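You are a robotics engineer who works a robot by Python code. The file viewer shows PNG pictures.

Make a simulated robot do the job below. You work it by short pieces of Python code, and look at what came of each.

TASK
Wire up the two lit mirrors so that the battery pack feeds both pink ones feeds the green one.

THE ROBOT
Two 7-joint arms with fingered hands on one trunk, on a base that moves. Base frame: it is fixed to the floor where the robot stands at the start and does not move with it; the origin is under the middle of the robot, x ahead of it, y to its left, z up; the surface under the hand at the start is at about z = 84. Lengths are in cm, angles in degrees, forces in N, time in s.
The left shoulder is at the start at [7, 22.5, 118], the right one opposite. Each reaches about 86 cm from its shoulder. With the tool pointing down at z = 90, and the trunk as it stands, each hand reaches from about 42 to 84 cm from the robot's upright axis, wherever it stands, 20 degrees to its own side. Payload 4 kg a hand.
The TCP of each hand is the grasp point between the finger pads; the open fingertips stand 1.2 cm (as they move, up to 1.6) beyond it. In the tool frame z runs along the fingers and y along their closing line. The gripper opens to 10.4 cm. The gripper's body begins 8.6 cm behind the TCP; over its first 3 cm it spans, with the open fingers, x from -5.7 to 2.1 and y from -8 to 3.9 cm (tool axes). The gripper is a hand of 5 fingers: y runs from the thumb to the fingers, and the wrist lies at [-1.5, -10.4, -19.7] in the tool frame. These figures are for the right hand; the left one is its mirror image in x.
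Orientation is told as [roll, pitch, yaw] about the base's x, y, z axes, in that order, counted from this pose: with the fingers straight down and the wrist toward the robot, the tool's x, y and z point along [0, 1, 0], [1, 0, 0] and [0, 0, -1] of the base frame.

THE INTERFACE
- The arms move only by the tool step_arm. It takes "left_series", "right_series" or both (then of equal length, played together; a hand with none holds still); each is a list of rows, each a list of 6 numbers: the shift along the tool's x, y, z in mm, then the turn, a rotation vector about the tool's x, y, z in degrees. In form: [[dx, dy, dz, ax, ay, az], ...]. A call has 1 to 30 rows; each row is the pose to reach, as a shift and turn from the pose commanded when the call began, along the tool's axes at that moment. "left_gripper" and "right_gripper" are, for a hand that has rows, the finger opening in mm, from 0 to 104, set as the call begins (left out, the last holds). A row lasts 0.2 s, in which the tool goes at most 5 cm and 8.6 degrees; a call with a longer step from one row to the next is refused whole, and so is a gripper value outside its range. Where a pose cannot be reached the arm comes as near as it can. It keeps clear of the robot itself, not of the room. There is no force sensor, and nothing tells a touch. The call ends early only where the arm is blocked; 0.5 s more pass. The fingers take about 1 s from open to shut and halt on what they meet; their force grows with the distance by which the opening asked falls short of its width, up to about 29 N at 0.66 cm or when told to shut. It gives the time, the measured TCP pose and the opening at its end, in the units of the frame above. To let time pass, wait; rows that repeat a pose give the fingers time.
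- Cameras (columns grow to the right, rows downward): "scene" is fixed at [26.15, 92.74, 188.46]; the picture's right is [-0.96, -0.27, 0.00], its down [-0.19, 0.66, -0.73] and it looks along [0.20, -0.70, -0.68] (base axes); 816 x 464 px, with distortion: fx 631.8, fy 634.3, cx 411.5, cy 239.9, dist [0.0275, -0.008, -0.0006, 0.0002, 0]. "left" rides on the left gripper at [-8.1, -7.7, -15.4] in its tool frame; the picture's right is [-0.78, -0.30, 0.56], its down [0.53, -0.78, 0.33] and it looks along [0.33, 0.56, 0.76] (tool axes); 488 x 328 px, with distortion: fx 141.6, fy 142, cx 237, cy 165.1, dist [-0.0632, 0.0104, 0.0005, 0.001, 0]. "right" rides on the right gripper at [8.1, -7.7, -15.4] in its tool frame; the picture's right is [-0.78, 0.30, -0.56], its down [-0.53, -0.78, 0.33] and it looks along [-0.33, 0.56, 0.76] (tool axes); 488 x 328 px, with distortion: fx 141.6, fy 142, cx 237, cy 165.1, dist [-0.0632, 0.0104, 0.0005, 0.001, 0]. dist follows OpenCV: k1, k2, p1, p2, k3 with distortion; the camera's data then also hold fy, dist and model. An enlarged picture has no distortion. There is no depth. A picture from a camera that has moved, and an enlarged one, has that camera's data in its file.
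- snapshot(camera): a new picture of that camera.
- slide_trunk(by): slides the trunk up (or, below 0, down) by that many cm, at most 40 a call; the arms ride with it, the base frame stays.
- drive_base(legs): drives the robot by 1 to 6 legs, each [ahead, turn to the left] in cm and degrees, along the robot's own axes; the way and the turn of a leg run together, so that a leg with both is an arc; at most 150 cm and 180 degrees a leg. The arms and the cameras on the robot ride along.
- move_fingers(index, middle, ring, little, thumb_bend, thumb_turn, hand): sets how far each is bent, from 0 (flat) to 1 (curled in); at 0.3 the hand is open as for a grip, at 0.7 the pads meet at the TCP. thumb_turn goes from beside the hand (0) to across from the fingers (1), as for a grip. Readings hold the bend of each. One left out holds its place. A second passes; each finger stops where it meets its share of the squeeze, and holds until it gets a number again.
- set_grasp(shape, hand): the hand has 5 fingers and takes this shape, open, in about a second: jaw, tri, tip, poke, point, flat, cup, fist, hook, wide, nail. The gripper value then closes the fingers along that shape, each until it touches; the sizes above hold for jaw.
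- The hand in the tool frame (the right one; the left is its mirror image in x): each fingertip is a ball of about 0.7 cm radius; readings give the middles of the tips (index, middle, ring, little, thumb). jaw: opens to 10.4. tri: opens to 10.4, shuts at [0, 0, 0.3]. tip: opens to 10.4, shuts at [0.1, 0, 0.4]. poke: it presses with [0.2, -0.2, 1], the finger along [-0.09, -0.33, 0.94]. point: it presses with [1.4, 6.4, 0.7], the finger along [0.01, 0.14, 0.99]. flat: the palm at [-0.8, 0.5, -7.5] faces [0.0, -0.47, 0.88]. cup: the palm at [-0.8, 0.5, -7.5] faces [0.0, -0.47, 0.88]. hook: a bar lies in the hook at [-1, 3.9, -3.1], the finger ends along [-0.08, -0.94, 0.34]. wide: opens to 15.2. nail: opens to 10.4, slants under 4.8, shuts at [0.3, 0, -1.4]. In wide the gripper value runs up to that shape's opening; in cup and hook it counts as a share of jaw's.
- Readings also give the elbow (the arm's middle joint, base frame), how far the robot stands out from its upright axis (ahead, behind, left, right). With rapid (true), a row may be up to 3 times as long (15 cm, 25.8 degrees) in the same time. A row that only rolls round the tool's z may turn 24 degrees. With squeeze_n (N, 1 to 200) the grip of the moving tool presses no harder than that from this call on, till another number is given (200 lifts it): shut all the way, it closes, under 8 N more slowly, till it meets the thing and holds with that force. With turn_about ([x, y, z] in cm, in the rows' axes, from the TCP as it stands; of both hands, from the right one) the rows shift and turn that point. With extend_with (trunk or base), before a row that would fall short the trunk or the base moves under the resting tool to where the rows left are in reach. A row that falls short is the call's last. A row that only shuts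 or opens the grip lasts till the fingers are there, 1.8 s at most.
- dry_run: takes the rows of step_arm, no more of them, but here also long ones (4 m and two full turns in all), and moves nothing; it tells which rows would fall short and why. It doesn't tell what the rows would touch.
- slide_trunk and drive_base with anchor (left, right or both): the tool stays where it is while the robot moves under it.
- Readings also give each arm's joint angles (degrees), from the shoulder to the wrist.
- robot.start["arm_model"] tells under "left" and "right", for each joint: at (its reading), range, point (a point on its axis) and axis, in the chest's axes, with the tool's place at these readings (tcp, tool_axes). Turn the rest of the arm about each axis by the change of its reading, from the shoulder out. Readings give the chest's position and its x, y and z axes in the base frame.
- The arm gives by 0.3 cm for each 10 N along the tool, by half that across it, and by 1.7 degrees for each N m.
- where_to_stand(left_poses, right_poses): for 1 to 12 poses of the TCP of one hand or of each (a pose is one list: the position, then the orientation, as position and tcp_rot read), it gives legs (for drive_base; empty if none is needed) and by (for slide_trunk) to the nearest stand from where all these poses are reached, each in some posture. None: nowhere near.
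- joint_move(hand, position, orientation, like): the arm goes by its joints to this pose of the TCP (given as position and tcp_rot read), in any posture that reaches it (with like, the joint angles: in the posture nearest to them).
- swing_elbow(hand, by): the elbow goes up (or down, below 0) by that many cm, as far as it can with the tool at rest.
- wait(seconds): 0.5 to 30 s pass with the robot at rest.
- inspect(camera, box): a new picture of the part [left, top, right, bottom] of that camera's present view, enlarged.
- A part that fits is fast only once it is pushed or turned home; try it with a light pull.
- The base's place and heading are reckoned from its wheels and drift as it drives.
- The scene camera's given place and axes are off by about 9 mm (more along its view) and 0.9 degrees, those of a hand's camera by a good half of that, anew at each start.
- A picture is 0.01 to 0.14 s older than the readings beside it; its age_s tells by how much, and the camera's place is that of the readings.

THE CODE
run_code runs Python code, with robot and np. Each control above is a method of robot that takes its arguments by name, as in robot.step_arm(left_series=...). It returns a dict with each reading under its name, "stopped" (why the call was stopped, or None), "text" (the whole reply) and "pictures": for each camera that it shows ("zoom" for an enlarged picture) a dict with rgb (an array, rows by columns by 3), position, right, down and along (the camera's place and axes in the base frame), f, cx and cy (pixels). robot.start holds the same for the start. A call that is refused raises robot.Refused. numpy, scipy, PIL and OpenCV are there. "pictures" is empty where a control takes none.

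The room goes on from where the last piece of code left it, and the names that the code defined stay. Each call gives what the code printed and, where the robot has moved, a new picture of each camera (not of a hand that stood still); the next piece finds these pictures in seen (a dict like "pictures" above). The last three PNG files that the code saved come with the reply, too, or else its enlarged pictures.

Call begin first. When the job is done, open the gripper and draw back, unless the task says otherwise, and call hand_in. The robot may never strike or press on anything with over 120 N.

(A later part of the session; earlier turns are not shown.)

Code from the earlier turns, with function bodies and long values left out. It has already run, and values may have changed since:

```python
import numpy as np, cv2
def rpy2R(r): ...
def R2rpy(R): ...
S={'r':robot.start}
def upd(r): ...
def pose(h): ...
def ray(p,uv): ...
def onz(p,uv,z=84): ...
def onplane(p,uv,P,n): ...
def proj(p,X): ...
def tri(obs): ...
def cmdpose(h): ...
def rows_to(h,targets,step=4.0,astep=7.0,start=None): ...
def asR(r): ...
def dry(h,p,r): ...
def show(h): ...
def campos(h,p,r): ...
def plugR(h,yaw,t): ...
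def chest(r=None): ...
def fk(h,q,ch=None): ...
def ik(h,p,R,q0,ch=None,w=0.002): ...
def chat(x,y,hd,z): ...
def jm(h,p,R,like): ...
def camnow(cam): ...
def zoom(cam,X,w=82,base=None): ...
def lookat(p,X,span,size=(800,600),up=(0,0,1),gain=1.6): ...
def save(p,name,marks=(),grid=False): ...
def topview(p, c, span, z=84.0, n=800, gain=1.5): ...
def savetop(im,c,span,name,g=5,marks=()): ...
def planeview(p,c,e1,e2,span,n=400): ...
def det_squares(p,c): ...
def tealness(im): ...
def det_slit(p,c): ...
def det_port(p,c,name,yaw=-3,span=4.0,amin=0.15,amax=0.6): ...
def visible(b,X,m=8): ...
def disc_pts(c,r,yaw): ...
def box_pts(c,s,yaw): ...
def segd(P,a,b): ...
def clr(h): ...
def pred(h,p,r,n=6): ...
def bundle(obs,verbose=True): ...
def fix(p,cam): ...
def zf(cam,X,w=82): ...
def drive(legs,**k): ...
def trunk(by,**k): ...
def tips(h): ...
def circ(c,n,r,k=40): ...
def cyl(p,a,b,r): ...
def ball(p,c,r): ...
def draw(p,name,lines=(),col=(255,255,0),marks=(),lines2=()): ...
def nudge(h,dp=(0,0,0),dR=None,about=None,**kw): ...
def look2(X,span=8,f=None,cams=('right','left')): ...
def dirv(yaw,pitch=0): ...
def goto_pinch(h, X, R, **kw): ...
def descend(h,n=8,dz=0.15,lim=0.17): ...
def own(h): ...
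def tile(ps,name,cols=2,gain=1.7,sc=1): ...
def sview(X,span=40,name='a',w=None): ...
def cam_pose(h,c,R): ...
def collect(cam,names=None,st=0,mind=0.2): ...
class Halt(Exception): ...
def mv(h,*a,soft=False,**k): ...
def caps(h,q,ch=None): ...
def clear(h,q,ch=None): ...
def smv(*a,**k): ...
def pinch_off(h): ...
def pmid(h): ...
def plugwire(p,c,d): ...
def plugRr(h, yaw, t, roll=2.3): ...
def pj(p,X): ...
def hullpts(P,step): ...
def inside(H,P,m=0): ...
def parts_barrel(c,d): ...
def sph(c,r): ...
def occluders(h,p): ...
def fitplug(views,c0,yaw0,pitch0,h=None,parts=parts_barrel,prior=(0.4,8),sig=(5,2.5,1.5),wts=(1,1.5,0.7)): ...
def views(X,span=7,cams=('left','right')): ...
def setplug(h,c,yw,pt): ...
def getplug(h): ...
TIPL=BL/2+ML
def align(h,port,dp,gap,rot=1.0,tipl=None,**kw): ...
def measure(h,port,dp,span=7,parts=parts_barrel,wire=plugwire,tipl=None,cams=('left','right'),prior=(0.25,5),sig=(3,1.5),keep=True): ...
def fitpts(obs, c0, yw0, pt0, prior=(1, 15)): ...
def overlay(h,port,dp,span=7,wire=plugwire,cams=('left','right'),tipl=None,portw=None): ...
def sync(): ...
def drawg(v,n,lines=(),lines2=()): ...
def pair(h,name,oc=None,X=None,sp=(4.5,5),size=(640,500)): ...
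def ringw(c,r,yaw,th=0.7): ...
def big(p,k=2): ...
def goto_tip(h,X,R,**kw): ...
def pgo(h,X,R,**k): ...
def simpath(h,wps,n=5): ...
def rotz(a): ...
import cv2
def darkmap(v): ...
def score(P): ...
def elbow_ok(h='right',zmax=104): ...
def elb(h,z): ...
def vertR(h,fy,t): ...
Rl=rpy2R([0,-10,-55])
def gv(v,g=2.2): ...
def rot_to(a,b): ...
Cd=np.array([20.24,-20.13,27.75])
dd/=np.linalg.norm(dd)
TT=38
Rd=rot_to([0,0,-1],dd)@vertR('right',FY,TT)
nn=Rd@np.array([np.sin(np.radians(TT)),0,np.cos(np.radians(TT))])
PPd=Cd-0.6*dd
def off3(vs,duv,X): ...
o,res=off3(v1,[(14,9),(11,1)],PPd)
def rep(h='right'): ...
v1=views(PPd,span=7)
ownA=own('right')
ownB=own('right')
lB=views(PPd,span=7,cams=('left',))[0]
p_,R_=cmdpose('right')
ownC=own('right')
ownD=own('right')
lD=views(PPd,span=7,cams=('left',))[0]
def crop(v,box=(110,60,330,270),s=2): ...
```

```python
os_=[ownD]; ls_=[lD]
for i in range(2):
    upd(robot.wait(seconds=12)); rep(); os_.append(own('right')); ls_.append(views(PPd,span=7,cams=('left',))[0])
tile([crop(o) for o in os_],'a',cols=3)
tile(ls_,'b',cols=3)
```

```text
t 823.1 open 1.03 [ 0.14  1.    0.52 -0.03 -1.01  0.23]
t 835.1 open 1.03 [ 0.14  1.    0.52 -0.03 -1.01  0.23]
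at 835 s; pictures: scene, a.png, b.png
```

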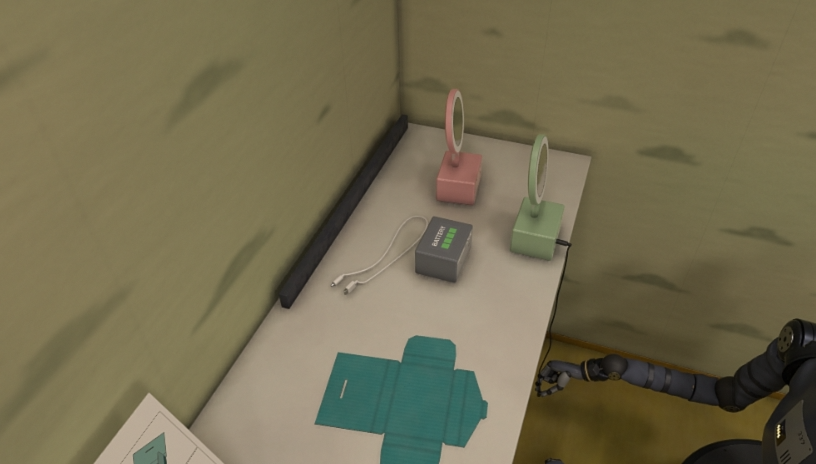

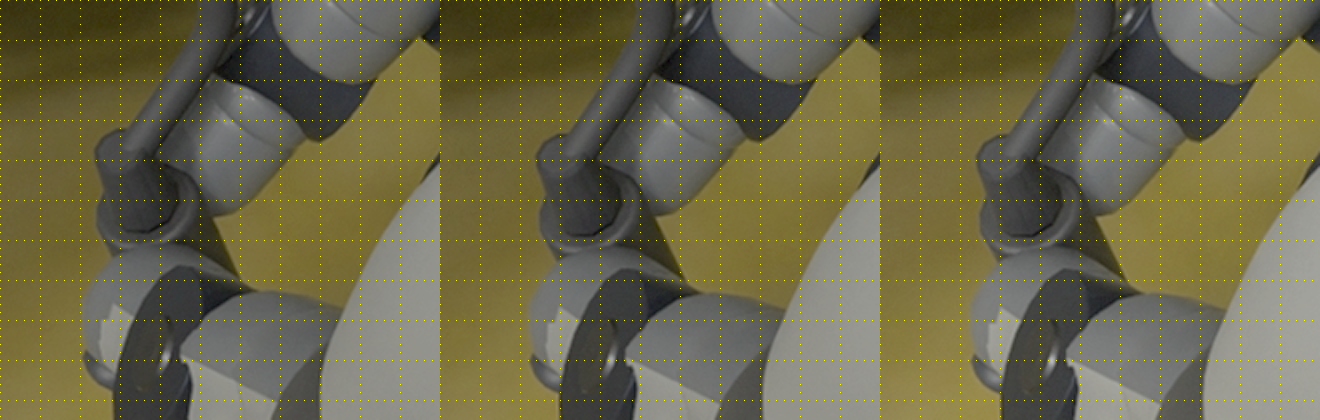

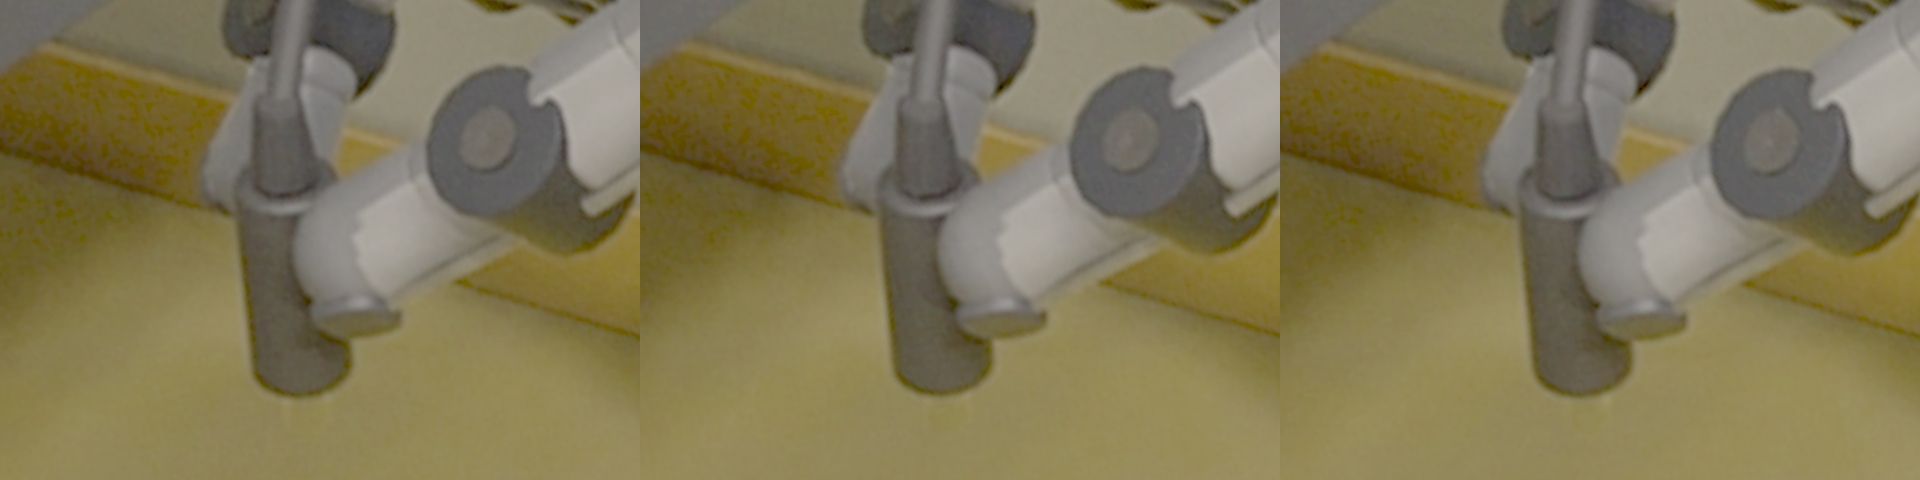

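```python
smv('left',(5,16,46),Rl,minc=6)
pgo('right',(15,-27,34),Rd,minc=3)
pgo('right',(10,-33,40),Rd,minc=3)
rep(); o1=own('right')
trunk(30); rep(); o2=own('right')
tile([crop(o) for o in (os_[-1],o1,o2)],'a',cols=3)
```

```text
left [4.86, 16.04, 46.16] [-0.2, -9.9, -54.9] open 1.91 J [54.8, 58.1, -61.9, 120.8, 72.1, -49.7, 1.8] el [-20.49, 52.74, 60.61] t 838.0 stop None
   clear [(23.9, 'fore', 'table'), (24.7, 'wrist', 'table'), (26.6, 'knuck', 'table')]
right [14.82, -27.51, 34.04] [44.1, -7.7, -34.3] open 1.03 J [-1.8, 23.2, 5.5, 103.8, 28.9, -42.5, 46.6] el [-34.17, -32.66, 40.71] t 839.9 stop None
   clear [(18.2, 'upper', 'rwall'), (19.7, 'fore', 'rwall'), (22.8, 'wrist', 'rwall')]
right [9.83, -33.44, 40.1] [44.0, -7.4, -34.4] open 1.04 J [-11.1, 33.7, 16.3, 114.1, 41.5, -47.1, 47.6] el [-38.32, -38.43, 43.85] t 841.9 stop None
   clear [(12.2, 'upper', 'rwall'), (13.7, 'fore', 'rwall'), (16.5, 'wrist', 'rwall')]
t 841.9 open 1.04 [ 0.14  1.    0.52  0.07 -1.03  0.18]
chest [-42.7, 2.93, 100.67] None
t 846.2 open 1.03 [ 0.14  1.    0.52 -0.02 -0.95  0.23]
at 846 s; pictures: scene, right, left, a.png
```

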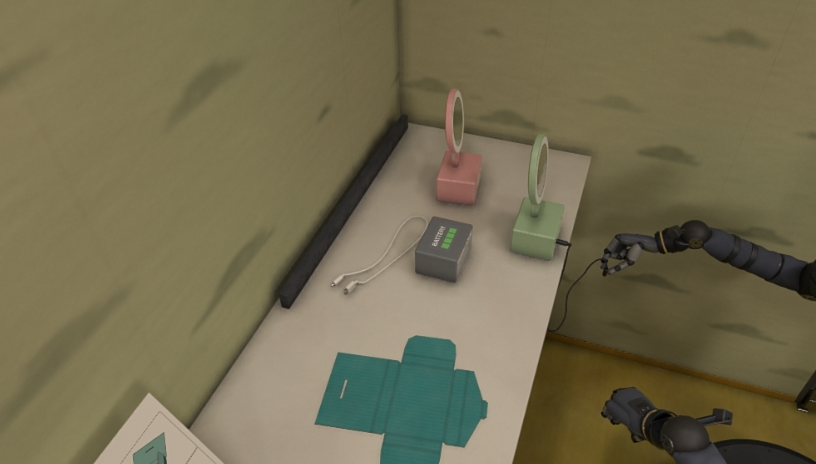

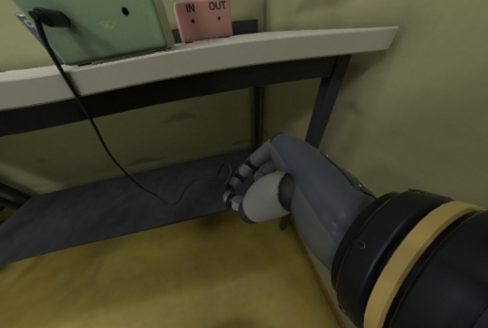

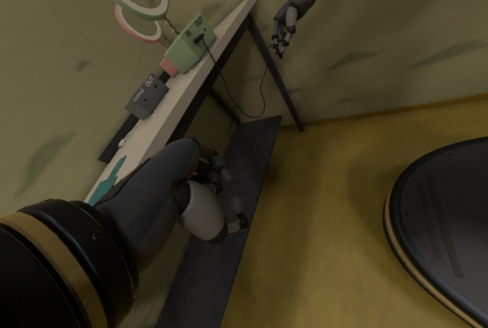

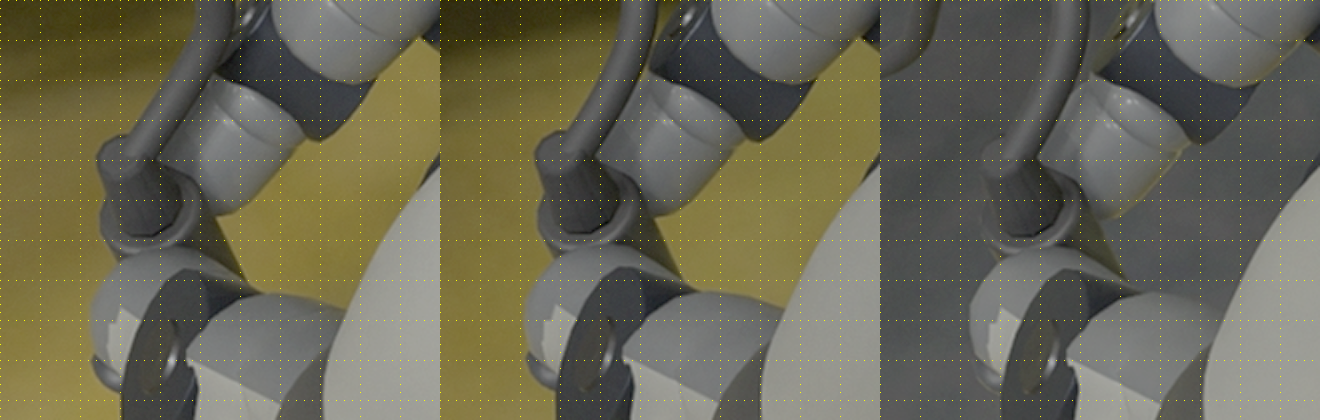

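```python
trunk(18)
pgo('right',(8,-35,94),plugR('right',-10,TT),minc=2.5)
rep(); o3=own('right')
tile([crop(o) for o in (o2,o3)],'a',cols=2)
```

```text
chest [-42.54, 2.75, 118.7] None
!! not moving on: clearance ((1.1, 'upper', 'rwall'), array([-19.,  65.,   9., 111.,  79., -26., -11.]), np.float64(0.0), array([-37.36, -49.62, 104.94]))
right [9.22, -33.91, 90.28] [18.0, -25.1, 2.7] open 1.03 J [-17.3, 58.6, 10.3, 111.6, 67.4, -28.6, 8.5] el [-38.07, -48.19, 101.91] t 852.3 stop None
Traceback (most recent call last):
  File "code159", line 3, in <module>
    pgo('right',(8,-35,94),plugR('right',-10,TT),minc=2.5)
    ~~~^^^^^^^^^^^^^^^^^^^^^^^^^^^^^^^^^^^^^^^^^^^^^^^^^^^
  File "code116", line 4, in pgo
    def pgo(h,X,R,**k): return smv(h,np.array(X,float)-R@PIN[h],R,**k)
                               ~~~^^^^^^^^^^^^^^^^^^^^^^^^^^^^^^^^^^^^
  File "code58", line 26, in smv
    if not _smv(*a,**k): raise Halt('clearance')
                         ^^^^^^^^^^^^^^^^^^^^^^^
Halt: clearance
at 852 s; pictures: scene, right, left
```

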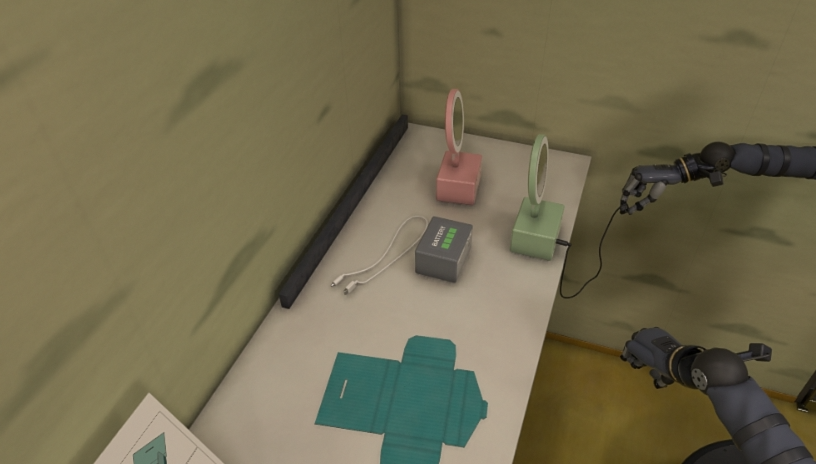

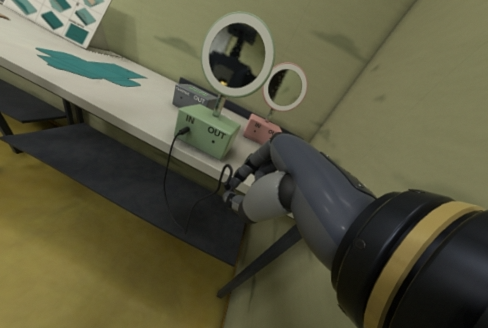

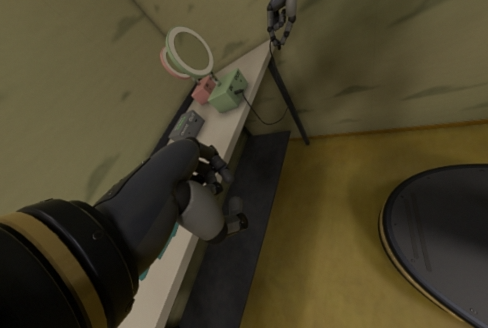

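```python
def pgoe(X,R,minc=2.5,tries=3,drop=24,**k):
    for i in range(tries):
        try: return pgo('right',X,R,minc=minc,**k)
        except Halt as e:
            if 'clearance' not in str(e) or i==tries-1: raise
            zt=S['r']['chest position'][2]-drop
            if S['r']['right_elbow'][2]<zt+2: raise
            elb('right',zt)
elb('right',93)
pgoe((10,-34,94),plugR('right',-10,TT))
rep(); o3=own('right')
tile([crop(o) for o in (o2,o3)],'a',cols=2)
```

```text
elbow [-37.2, -40.4, 93.17]
right [9.75, -34.09, 94.01] [-37.7, -0.2, 79.6] open 1.03 J [2.4, 60.2, 6.0, 108.7, 86.5, -60.5, -80.8] el [-32.36, -48.21, 102.84] t 860.0 stop None
   clear [(2.9, 'upper', 'rwall'), (4.4, 'fore', 'rwall'), (13.4, 'wrist', 'rwall')]
t 860.0 open 1.03 [ 0.08  0.99  0.32 -0.02 -0.95  0.23]
at 860 s; pictures: scene, right, a.png
```

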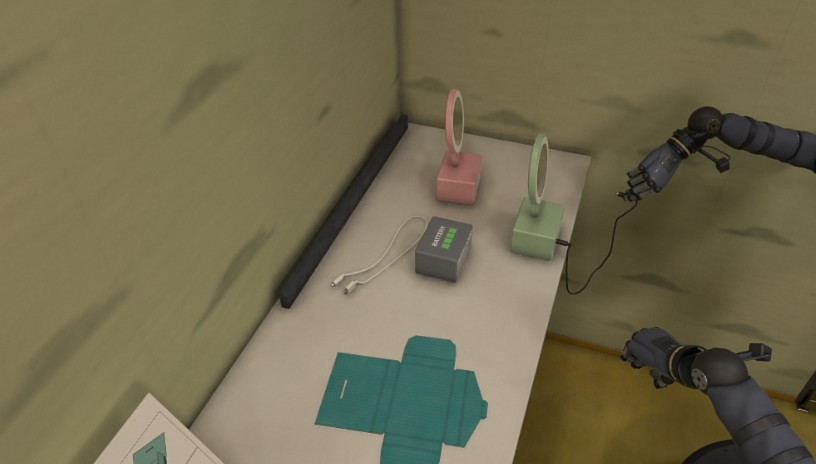

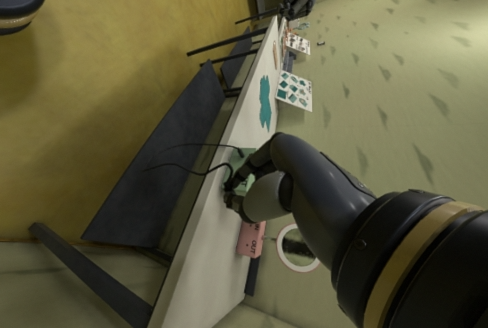

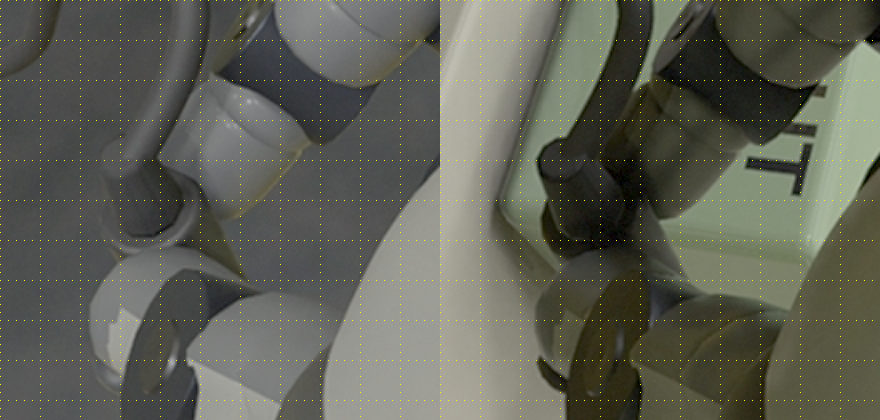

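```python
elb('right',95)
pgoe((17,-41.5,93),plugR('right',-8,TT))
smv('left',(5,18,102),Rl,minc=6)
drive([[12,0]]); print(clr('right'),clr('left'))
rep(); o4=own('right'); tile([crop(o) for o in (o3,o4)],'a',cols=2)
```

```text
elbow [-29.25, -40.88, 94.44]
right [16.6, -41.09, 93.61] [-37.9, -0.1, 81.9] open 0.94 J [24.8, 43.0, 10.7, 82.4, 76.8, -83.4, -101.2] el [-23.15, -42.48, 97.89] t 863.2 stop None
   clear [(5.3, 'fore', 'rwall'), (6.2, 'wrist', 'rwall'), (8.6, 'cam', 'rwall')]
left [4.88, 18.02, 101.96] [0.1, -10.1, -55.0] open 1.91 J [62.8, 61.0, -56.3, 122.0, 83.3, -57.7, 0.6] el [-20.62, 53.71, 111.94] t 865.2 stop None
   clear [(26.4, 'knuck', 'table'), (29.3, 'wrist', 'table'), (31.0, 'upper', 'right upper')]
base [-30.89, 3.02, 0.8] None [-30.96, 2.92, 118.94]
left [16.65, 17.94, 101.88] [0.2, -10.1, -55.2] open 1.91 J [62.7, 61.0, -56.3, 121.9, 83.4, -57.6, 0.4] el [-8.59, 53.83, 111.68] t 867.1 stop None
right [28.1, -41.14, 93.53] [-37.9, -0.1, 81.6] open 1.14 J [24.6, 43.0, 10.7, 82.6, 76.6, -83.2, -101.1] el [-11.69, -42.36, 97.9] t 867.1 stop None
[(4.4, 'knuck', 'gring'), (5.8, 'pip', 'gring'), (6.2, 'fore', 'rwall')] [(23.3, 'knuck', 'table'), (24.1, 'wrist', 'table'), (31.0, 'upper', 'right upper')]
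t 867.1 open 1.14 [ 0.15  0.98  0.33 -0.   -1.11  0.23]
at 868 s; pictures: scene, right, left, a.png
```

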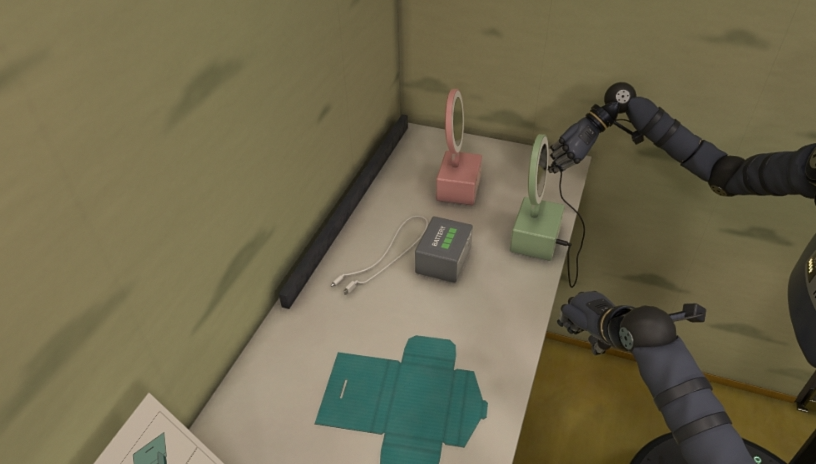

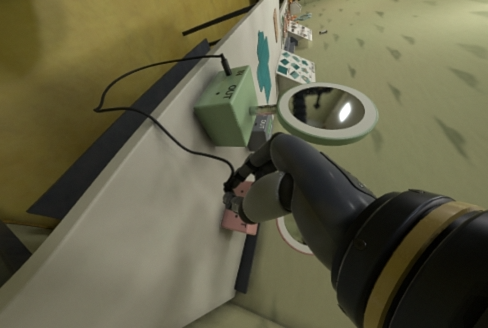

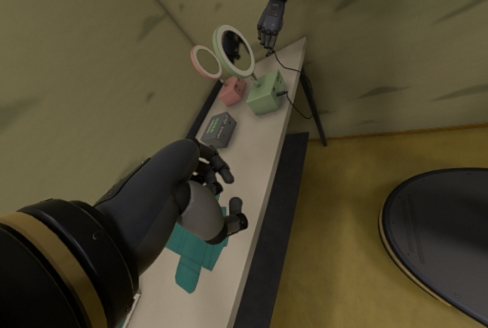

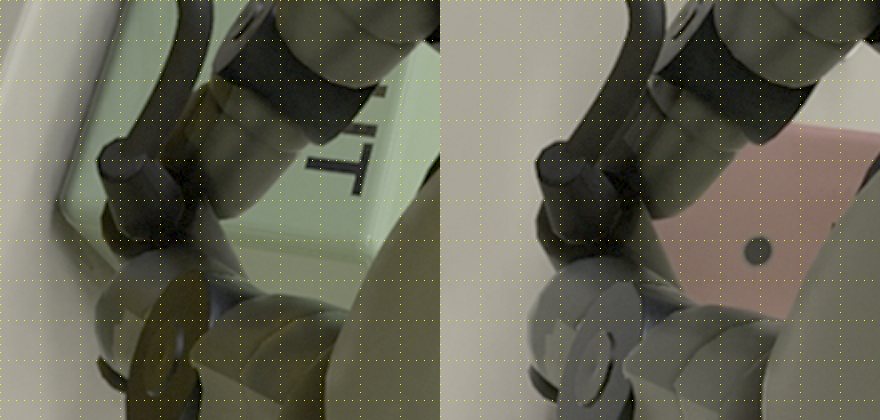

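```python
drive([[10,0]]); print(clr('right'),clr('left')); rep()
collect('right',names=['pIN','pOUT'],st=7)
Ro=plugR('left',-20,82)
for cp in [(38,0,93),(36,2,93)]:
    P_=cam_pose('left',cp,Ro); print(P_,pred('left',P_,Ro,n=10))
o5=own('right'); tile([crop(o) for o in (o4,o5)],'a',cols=2)
```

```text
base [-20.97, 3.23, 0.7] None [-20.92, 3.13, 118.92]
left [26.72, 18.17, 102.07] [0.2, -10.1, -55.2] open 1.91 J [62.7, 61.0, -56.3, 121.9, 83.4, -57.6, 0.4] el [1.7, 54.08, 111.65] t 869.3 stop None
right [38.27, -41.18, 93.57] [-37.9, -0.1, 81.6] open 1.14 J [24.6, 43.0, 10.7, 82.6, 76.6, -83.2, -101.1] el [-1.59, -41.89, 98.11] t 869.3 stop None
[(4.9, 'knuck', 'gring'), (6.5, 'wrist', 'gring'), (6.6, 'pip', 'gbase')] [(23.0, 'wrist', 'table'), (23.2, 'knuck', 'table'), (27.6, 'pip', 'bat')]
t 869.3 open 1.14 [ 0.15  0.98  0.33 -0.   -1.11  0.23]
right [('pOUT', [46.92, -41.81, 88.13])]
[ 50.76 -12.84  98.88] ((5.2, 'knuck', 'bat'), array([ 71.,   6., -88.,  61.,  29.,   3., -41.]), np.float64(0.0), array([ 17.06,  27.49, 108.39]))
[ 48.76 -10.84  98.88] ((5.6, 'knuck', 'bat'), array([ 68.,  11., -84.,  70.,  26.,  -1., -42.]), np.float64(0.0), array([ 16.2 ,  30.62, 106.96]))
at 869 s; pictures: scene, right, left, a.png
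```

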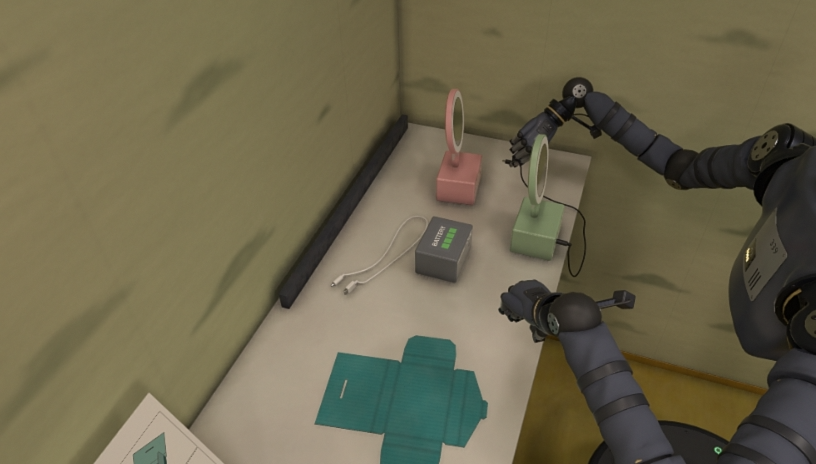

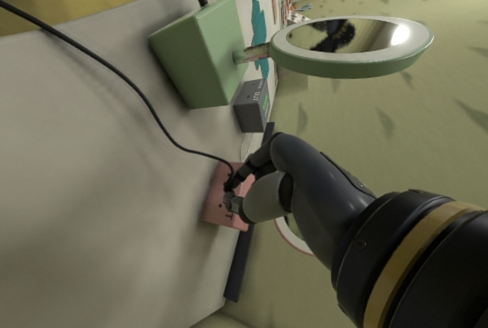

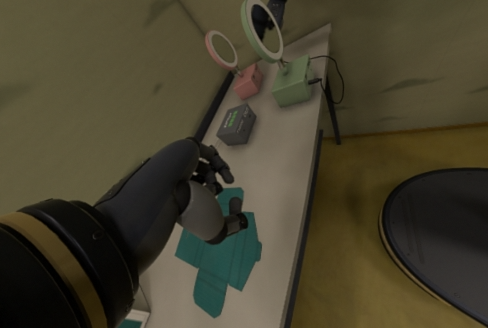

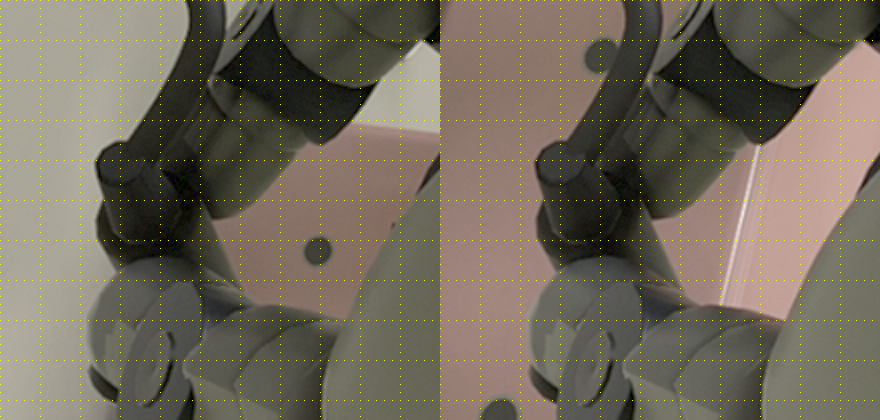

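```python
smv('left',cam_pose('left',(36,4,96),Ro),Ro,minc=4)
smv('left',cam_pose('left',(38,0,92.5),Ro),Ro,minc=3.5)
dp=dirv(3.4); PORT=np.array([46.95,-41.8,88.1])
pgoe(PORT-(2.8+3.0)*dp,plugR('right',3.4,TT),minc=2)
rep()
vs=views(PORT-2.5*dp,span=10,cams=('left','scene','right'))
for v,n in zip(vs,'abc'): drawg(v,n)
```

```text
left [48.81, -8.98, 101.66] [81.8, -0.1, -110.0] open 1.91 J [72.1, 15.3, -85.4, 74.8, 36.9, -2.3, -48.3] el [16.96, 32.87, 108.79] t 876.3 stop None
   clear [(8.4, 'knuck', 'bat'), (8.6, 'thumb', 'bat'), (8.9, 'cam', 'table')]
left [51.02, -13.05, 98.32] [82.0, 0.1, -110.0] open 1.91 J [71.7, 5.4, -89.3, 59.3, 36.5, 4.7, -47.6] el [17.49, 27.02, 108.68] t 877.2 stop None
   clear [(4.7, 'knuck', 'bat'), (5.2, 'wrist', 'bat'), (5.3, 'thumb', 'bat')]
right [40.83, -42.11, 88.5] [-37.9, -0.2, 93.5] open 0.65 J [35.1, 41.2, 3.6, 60.1, 80.0, -87.4, -123.5] el [2.71, -40.86, 99.88] t 878.2 stop None
   clear [(4.1, 'fore', 'rwall'), (5.0, 'wrist', 'rwall'), (5.3, 'pip', 'pbase')]
t 878.2 open 0.65 [ 0.12  0.92  0.4   0.09 -1.07  0.28]
at 878 s; pictures: scene, right, left, a.png, b.png, c.png
```

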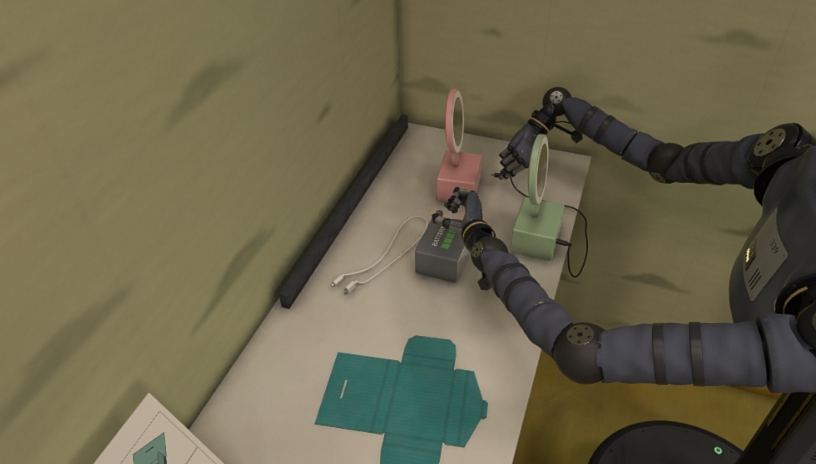

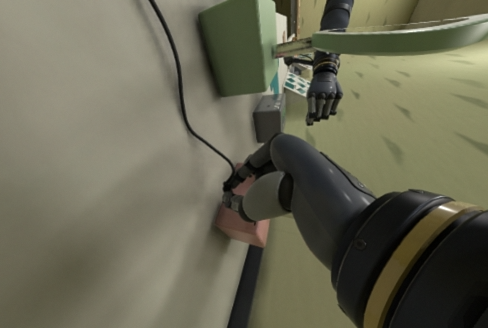

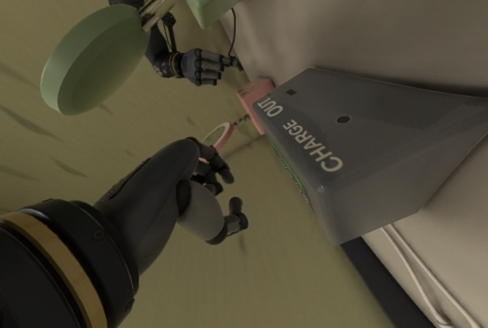

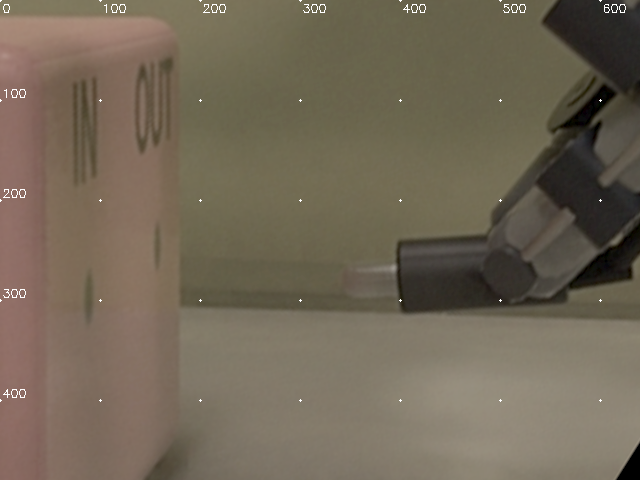

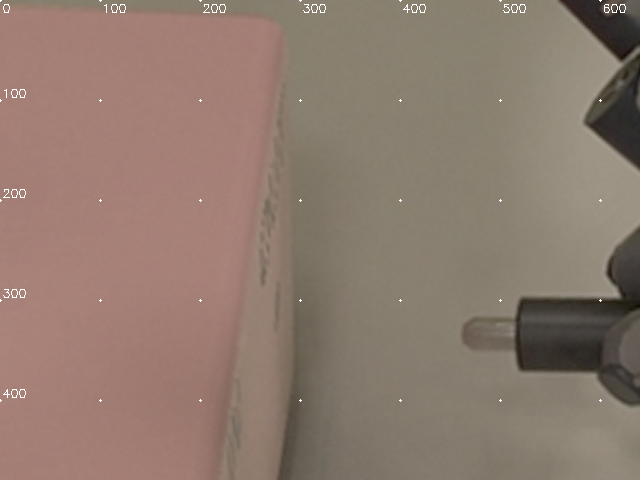

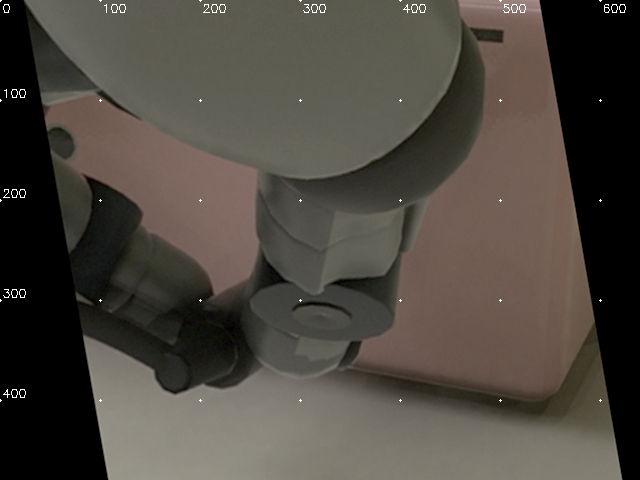

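```python
def pin(v,X,uv):
    w=dict(v); q=proj(v,X)[0]; w['cx']=v['cx']+uv[0]-q[0]; w['cy']=v['cy']+uv[1]-q[1]; return w
def pinoff(v,X,uv):
    # sideways shift of the camera (cm) that makes X fall on uv
    q=proj(v,X)[0]; s_=((X-v['position'])@v['along'])/v['f']
    return -(v['right']*(uv[0]-q[0])+v['down']*(uv[1]-q[1]))*s_
def shifted(v,o): w=dict(v); w['position']=v['position']+o; return w
OFF={'left':pinoff(vs[0],PORT,(157,245)),'scene':pinoff(vs[1],PORT,(277,305))}; print(OFF)
ws=[shifted(vs[0],OFF['left']),shifted(vs[1],OFF['scene'])]
tp=tri([(ws[0],(343,280)),(ws[1],(462,333))]); sh=tri([(ws[0],(400,276)),(ws[1],(518,334))]); print(tp,sh)
r_=fitplug(ws,sh[0]-1.275*dp,3.4,-2,prior=(0.2,6)); print(r_)
def portrel(c,yw,pt,port=None,d=None):
    port=PORT if port is None else port; d=dp if d is None else d
    tip_=c+2.175*dirv(yw,pt); e=tip_-port; lf=np.array([-d[1],d[0],0])
    print('gap %.2f left %.2f up %.2f yaw %.1f pitch %.1f'%(-e@d,e@lf,e[2],yw,pt)); return e
portrel(*r_[:3])
for v,n in zip(ws,'ab'): draw(v,n,lines=plugwire(v,r_[0],dirv(r_[1],r_[2])),marks=[PORT])
o6=own('right'); tile([crop(o) for o in (o5,o6)],'c',cols=2)
```

```text
{'left': array([-0.07, -0.02,  0.1 ]), 'scene': array([ 1.89, -0.42,  0.91])}
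(array([ 44.07, -42.2 ,  87.55]), [0.01, 0.01]) (array([ 43.17, -42.18,  87.63]), [0.02, 0.02])
(array([ 41.89, -42.22,  87.72]), np.float64(1.3728503875774598), np.float64(-4.494001990175186), np.float64(108.30165028246603))
gap 2.91 left -0.20 up -0.55 yaw 1.4 pitch -4.5
at 878 s; pictures: a.png, b.png, c.png
```

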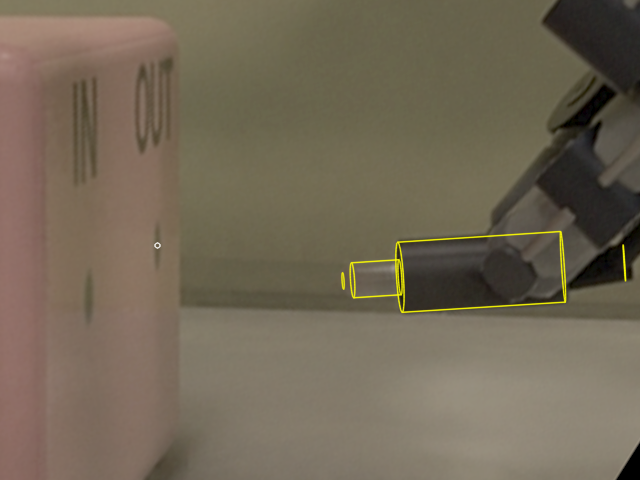

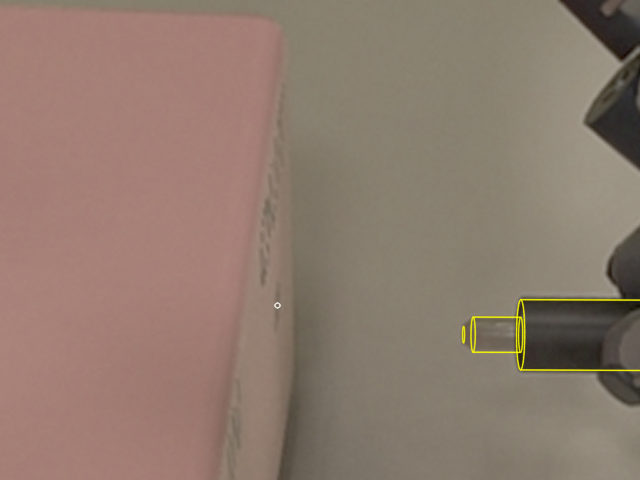

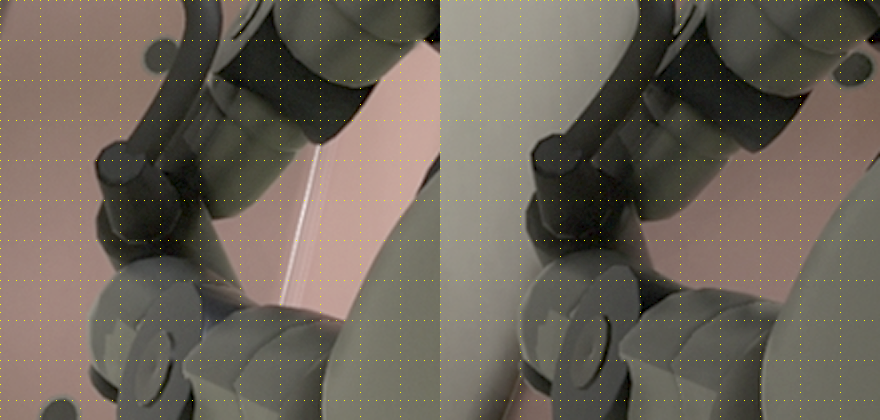

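```python
print(TIPL)
setplug('right',*r_[:3])
align('right',PORT,dp,1.0,tipl=2.175,quiet=True)
def pviews(X,span=6,cams=('left','scene')):
    out=[]
    for c in cams:
        z=shifted(zf(c,X,w=136 if c=='scene' else 82),OFF.get(c,np.zeros(3))); out.append(lookat(z,X,span,size=(640,480)))
    return out
def pmeas(h='right',span=6.5,cams=('left','scene'),back=1.3,names='ab'):
    ws=pviews(PORT-back*dp,span,cams); c,yw,pt=getplug(h)
    r_=fitplug(ws,c,yw,pt,prior=(0.25,5)); e=portrel(*r_[:3]); setplug(h,*r_[:3])
    for v,n in zip(ws,names): draw(v,n,lines=plugwire(v,r_[0],dirv(r_[1],r_[2])),marks=[PORT])
    return ws,e
ws,e=pmeas(); rep(); print(clr('right'))
o7=own('right'); tile([crop(o) for o in (o6,o7)],'c',cols=2)
```

```text
2.175
gap 0.91 left 0.17 up -0.04 yaw 4.5 pitch 1.2
t 879.3 open 0.69 [ 0.12  0.92  0.4   0.09 -1.07  0.28]
[(3.9, 'fore', 'rwall'), (4.3, 'pip', 'pbase'), (4.7, 'thumb', 'pbase')]
at 879 s; pictures: scene, right, a.png, b.png, c.png
```

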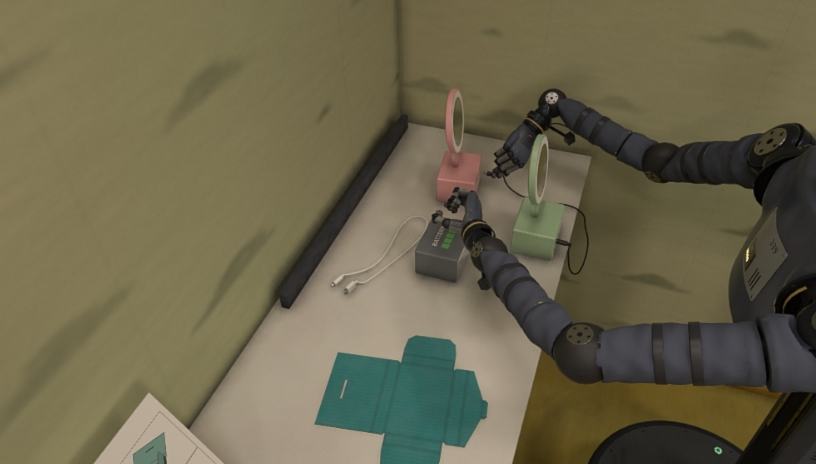

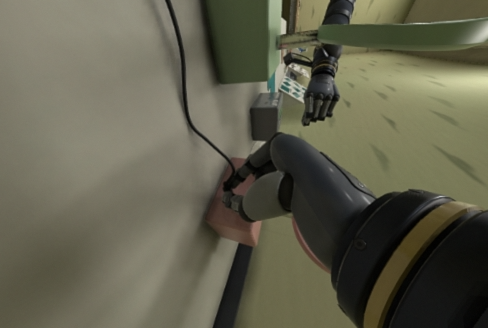

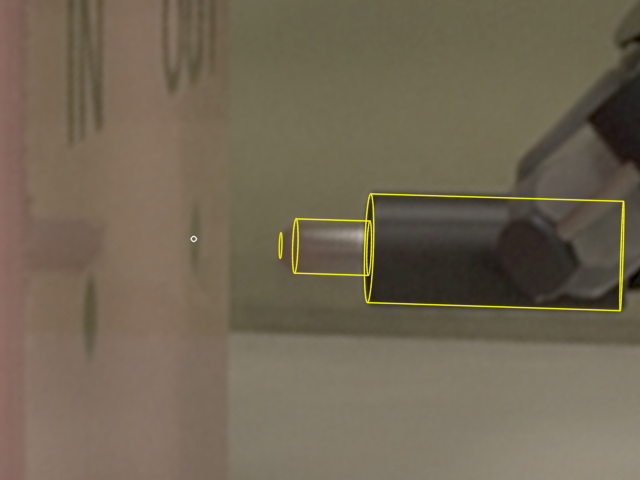

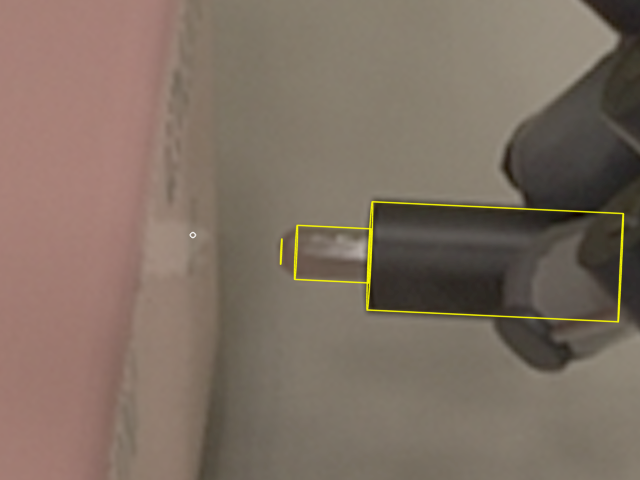

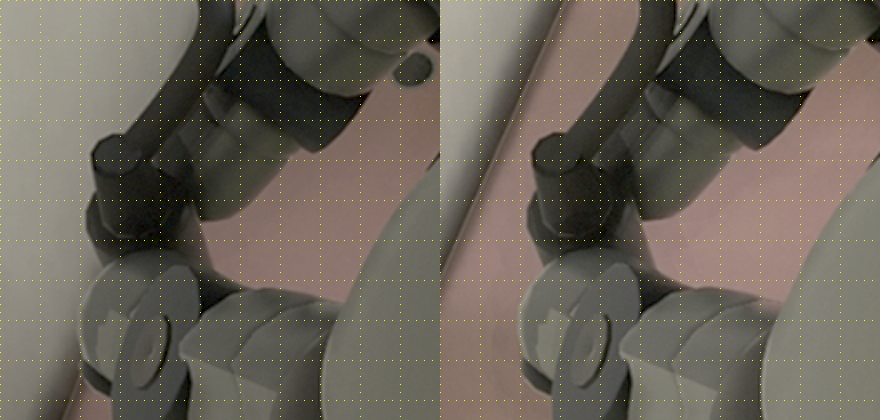

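```python
align('right',PORT,dp,0.3,rot=0.6,tipl=2.175,quiet=True)
ws,e=pmeas(); rep()
c_,yw_,pt_=getplug('right')
v=lookat(zf('right',c_,w=100),c_,9,size=(800,600))
lf=dirv(93.4); ez=np.array([0,0,1.])
draw(gv(v,1.3),'c',lines=plugwire(v,c_,dirv(yw_,pt_)),marks=[PORT,PORT+6.45*lf])
```

```text
gap 0.34 left 0.01 up -0.01 yaw 2.2 pitch -0.3
t 880.0 open 0.63 [ 0.12  0.92  0.4   0.09 -1.07  0.28]
at 880 s; pictures: scene, right, a.png, b.png, c.png
```

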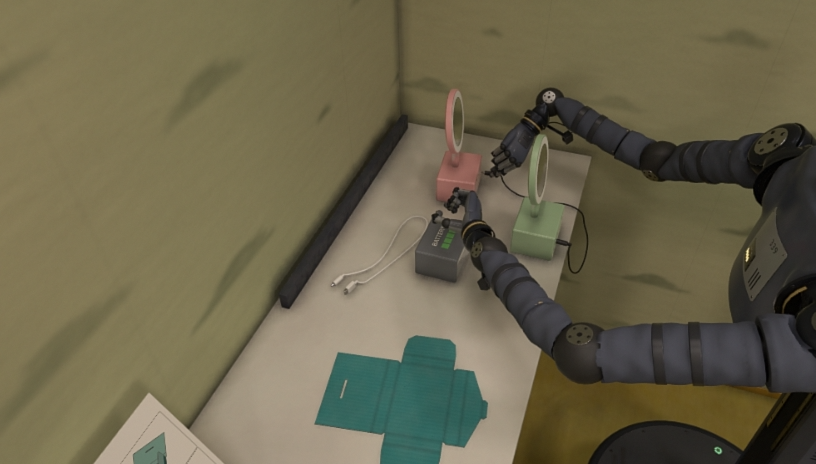

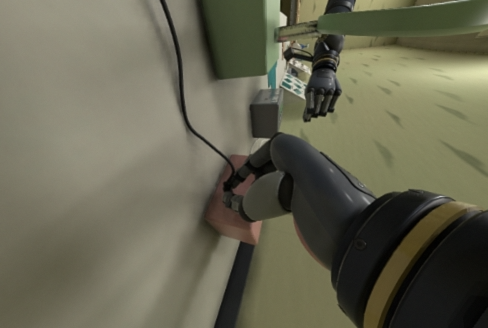

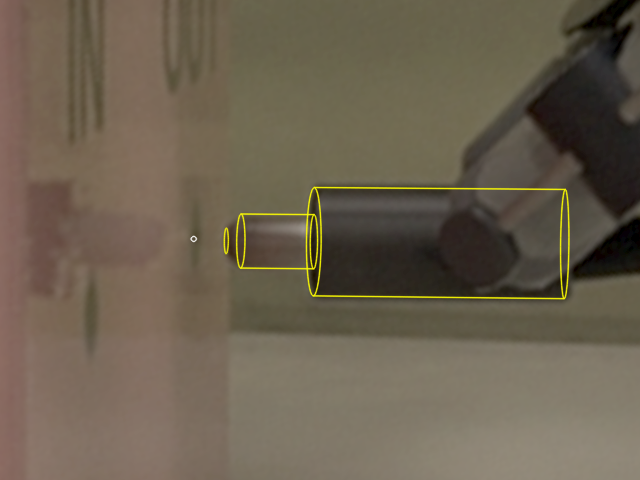

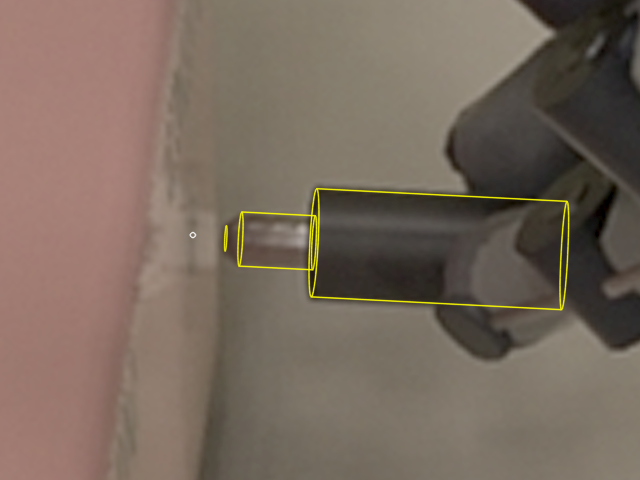

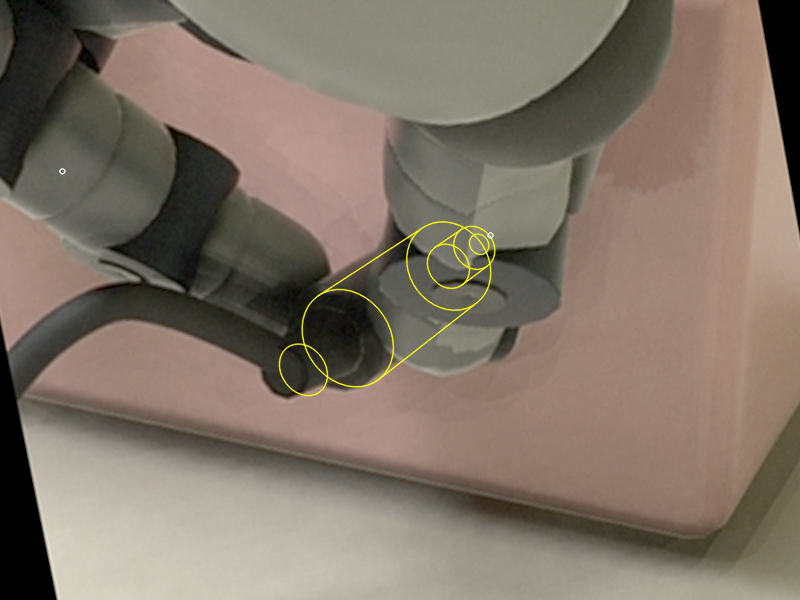

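```python
def push(h,dist,d=None,**k):
    d=dp if d is None else d
    nudge(h,dist*d,step=0.15,quiet=True,**k)
    e=cmdpose(h)[0]-pose(h)[0]; print('cmd-meas along %.2f'%(e@d),np.round(e,2)); rep(h)
e0=cmdpose('right')[0]-pose('right')[0]; print(e0)
push('right',0.7)
ws,e=pmeas()
```

```text
[-0.03 -0.14 -0.06]
cmd-meas along 0.12 [ 0.12 -0.01 -0.11]
t 881.5 open 0.8 [ 0.08  0.9   0.36 -0.06 -0.9   0.19]
gap -0.17 left 0.04 up 0.02 yaw 6.1 pitch -1.1
at 881 s; pictures: scene, right, a.png, b.png
```

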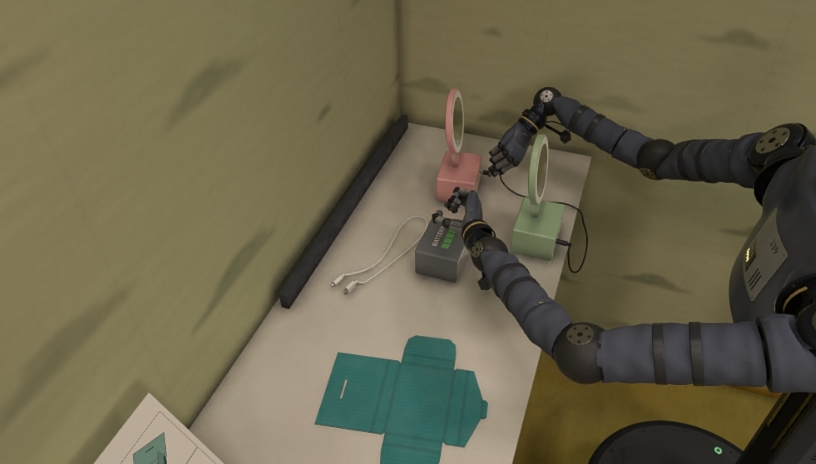

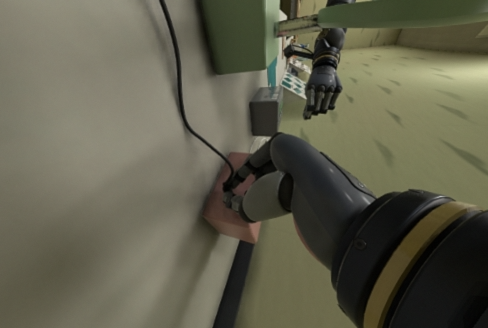

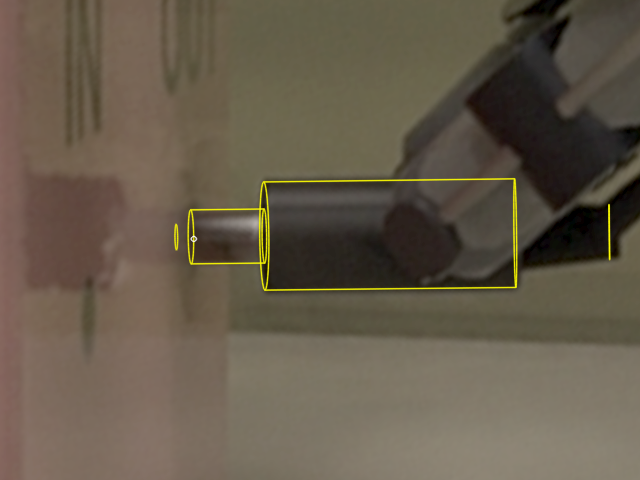

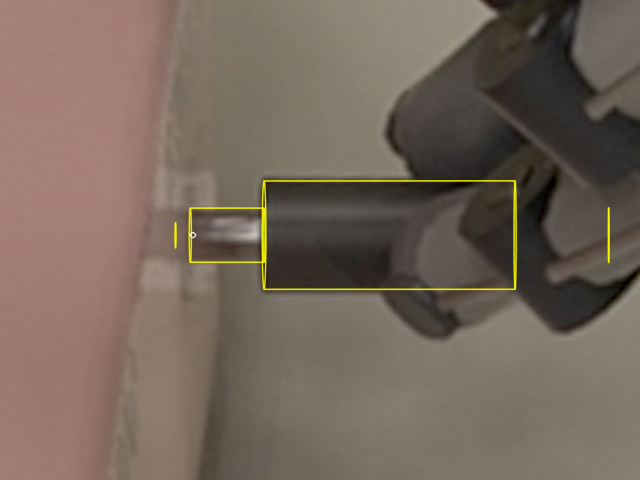

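```python
nudge('right',0.1*lf,quiet=True,grip=0,squeeze_n=17)
push('right',0.4)
ws,e=pmeas()
```

```text
cmd-meas along -0.04 [-0.04 -0.04  0.03]
t 883.3 open 0.02 [ 0.17  0.23  0.43 -0.3  -0.52  0.23]
gap -0.97 left 0.34 up -0.45 yaw 8.0 pitch -2.6
at 884 s; pictures: scene, right, a.png, b.png
```

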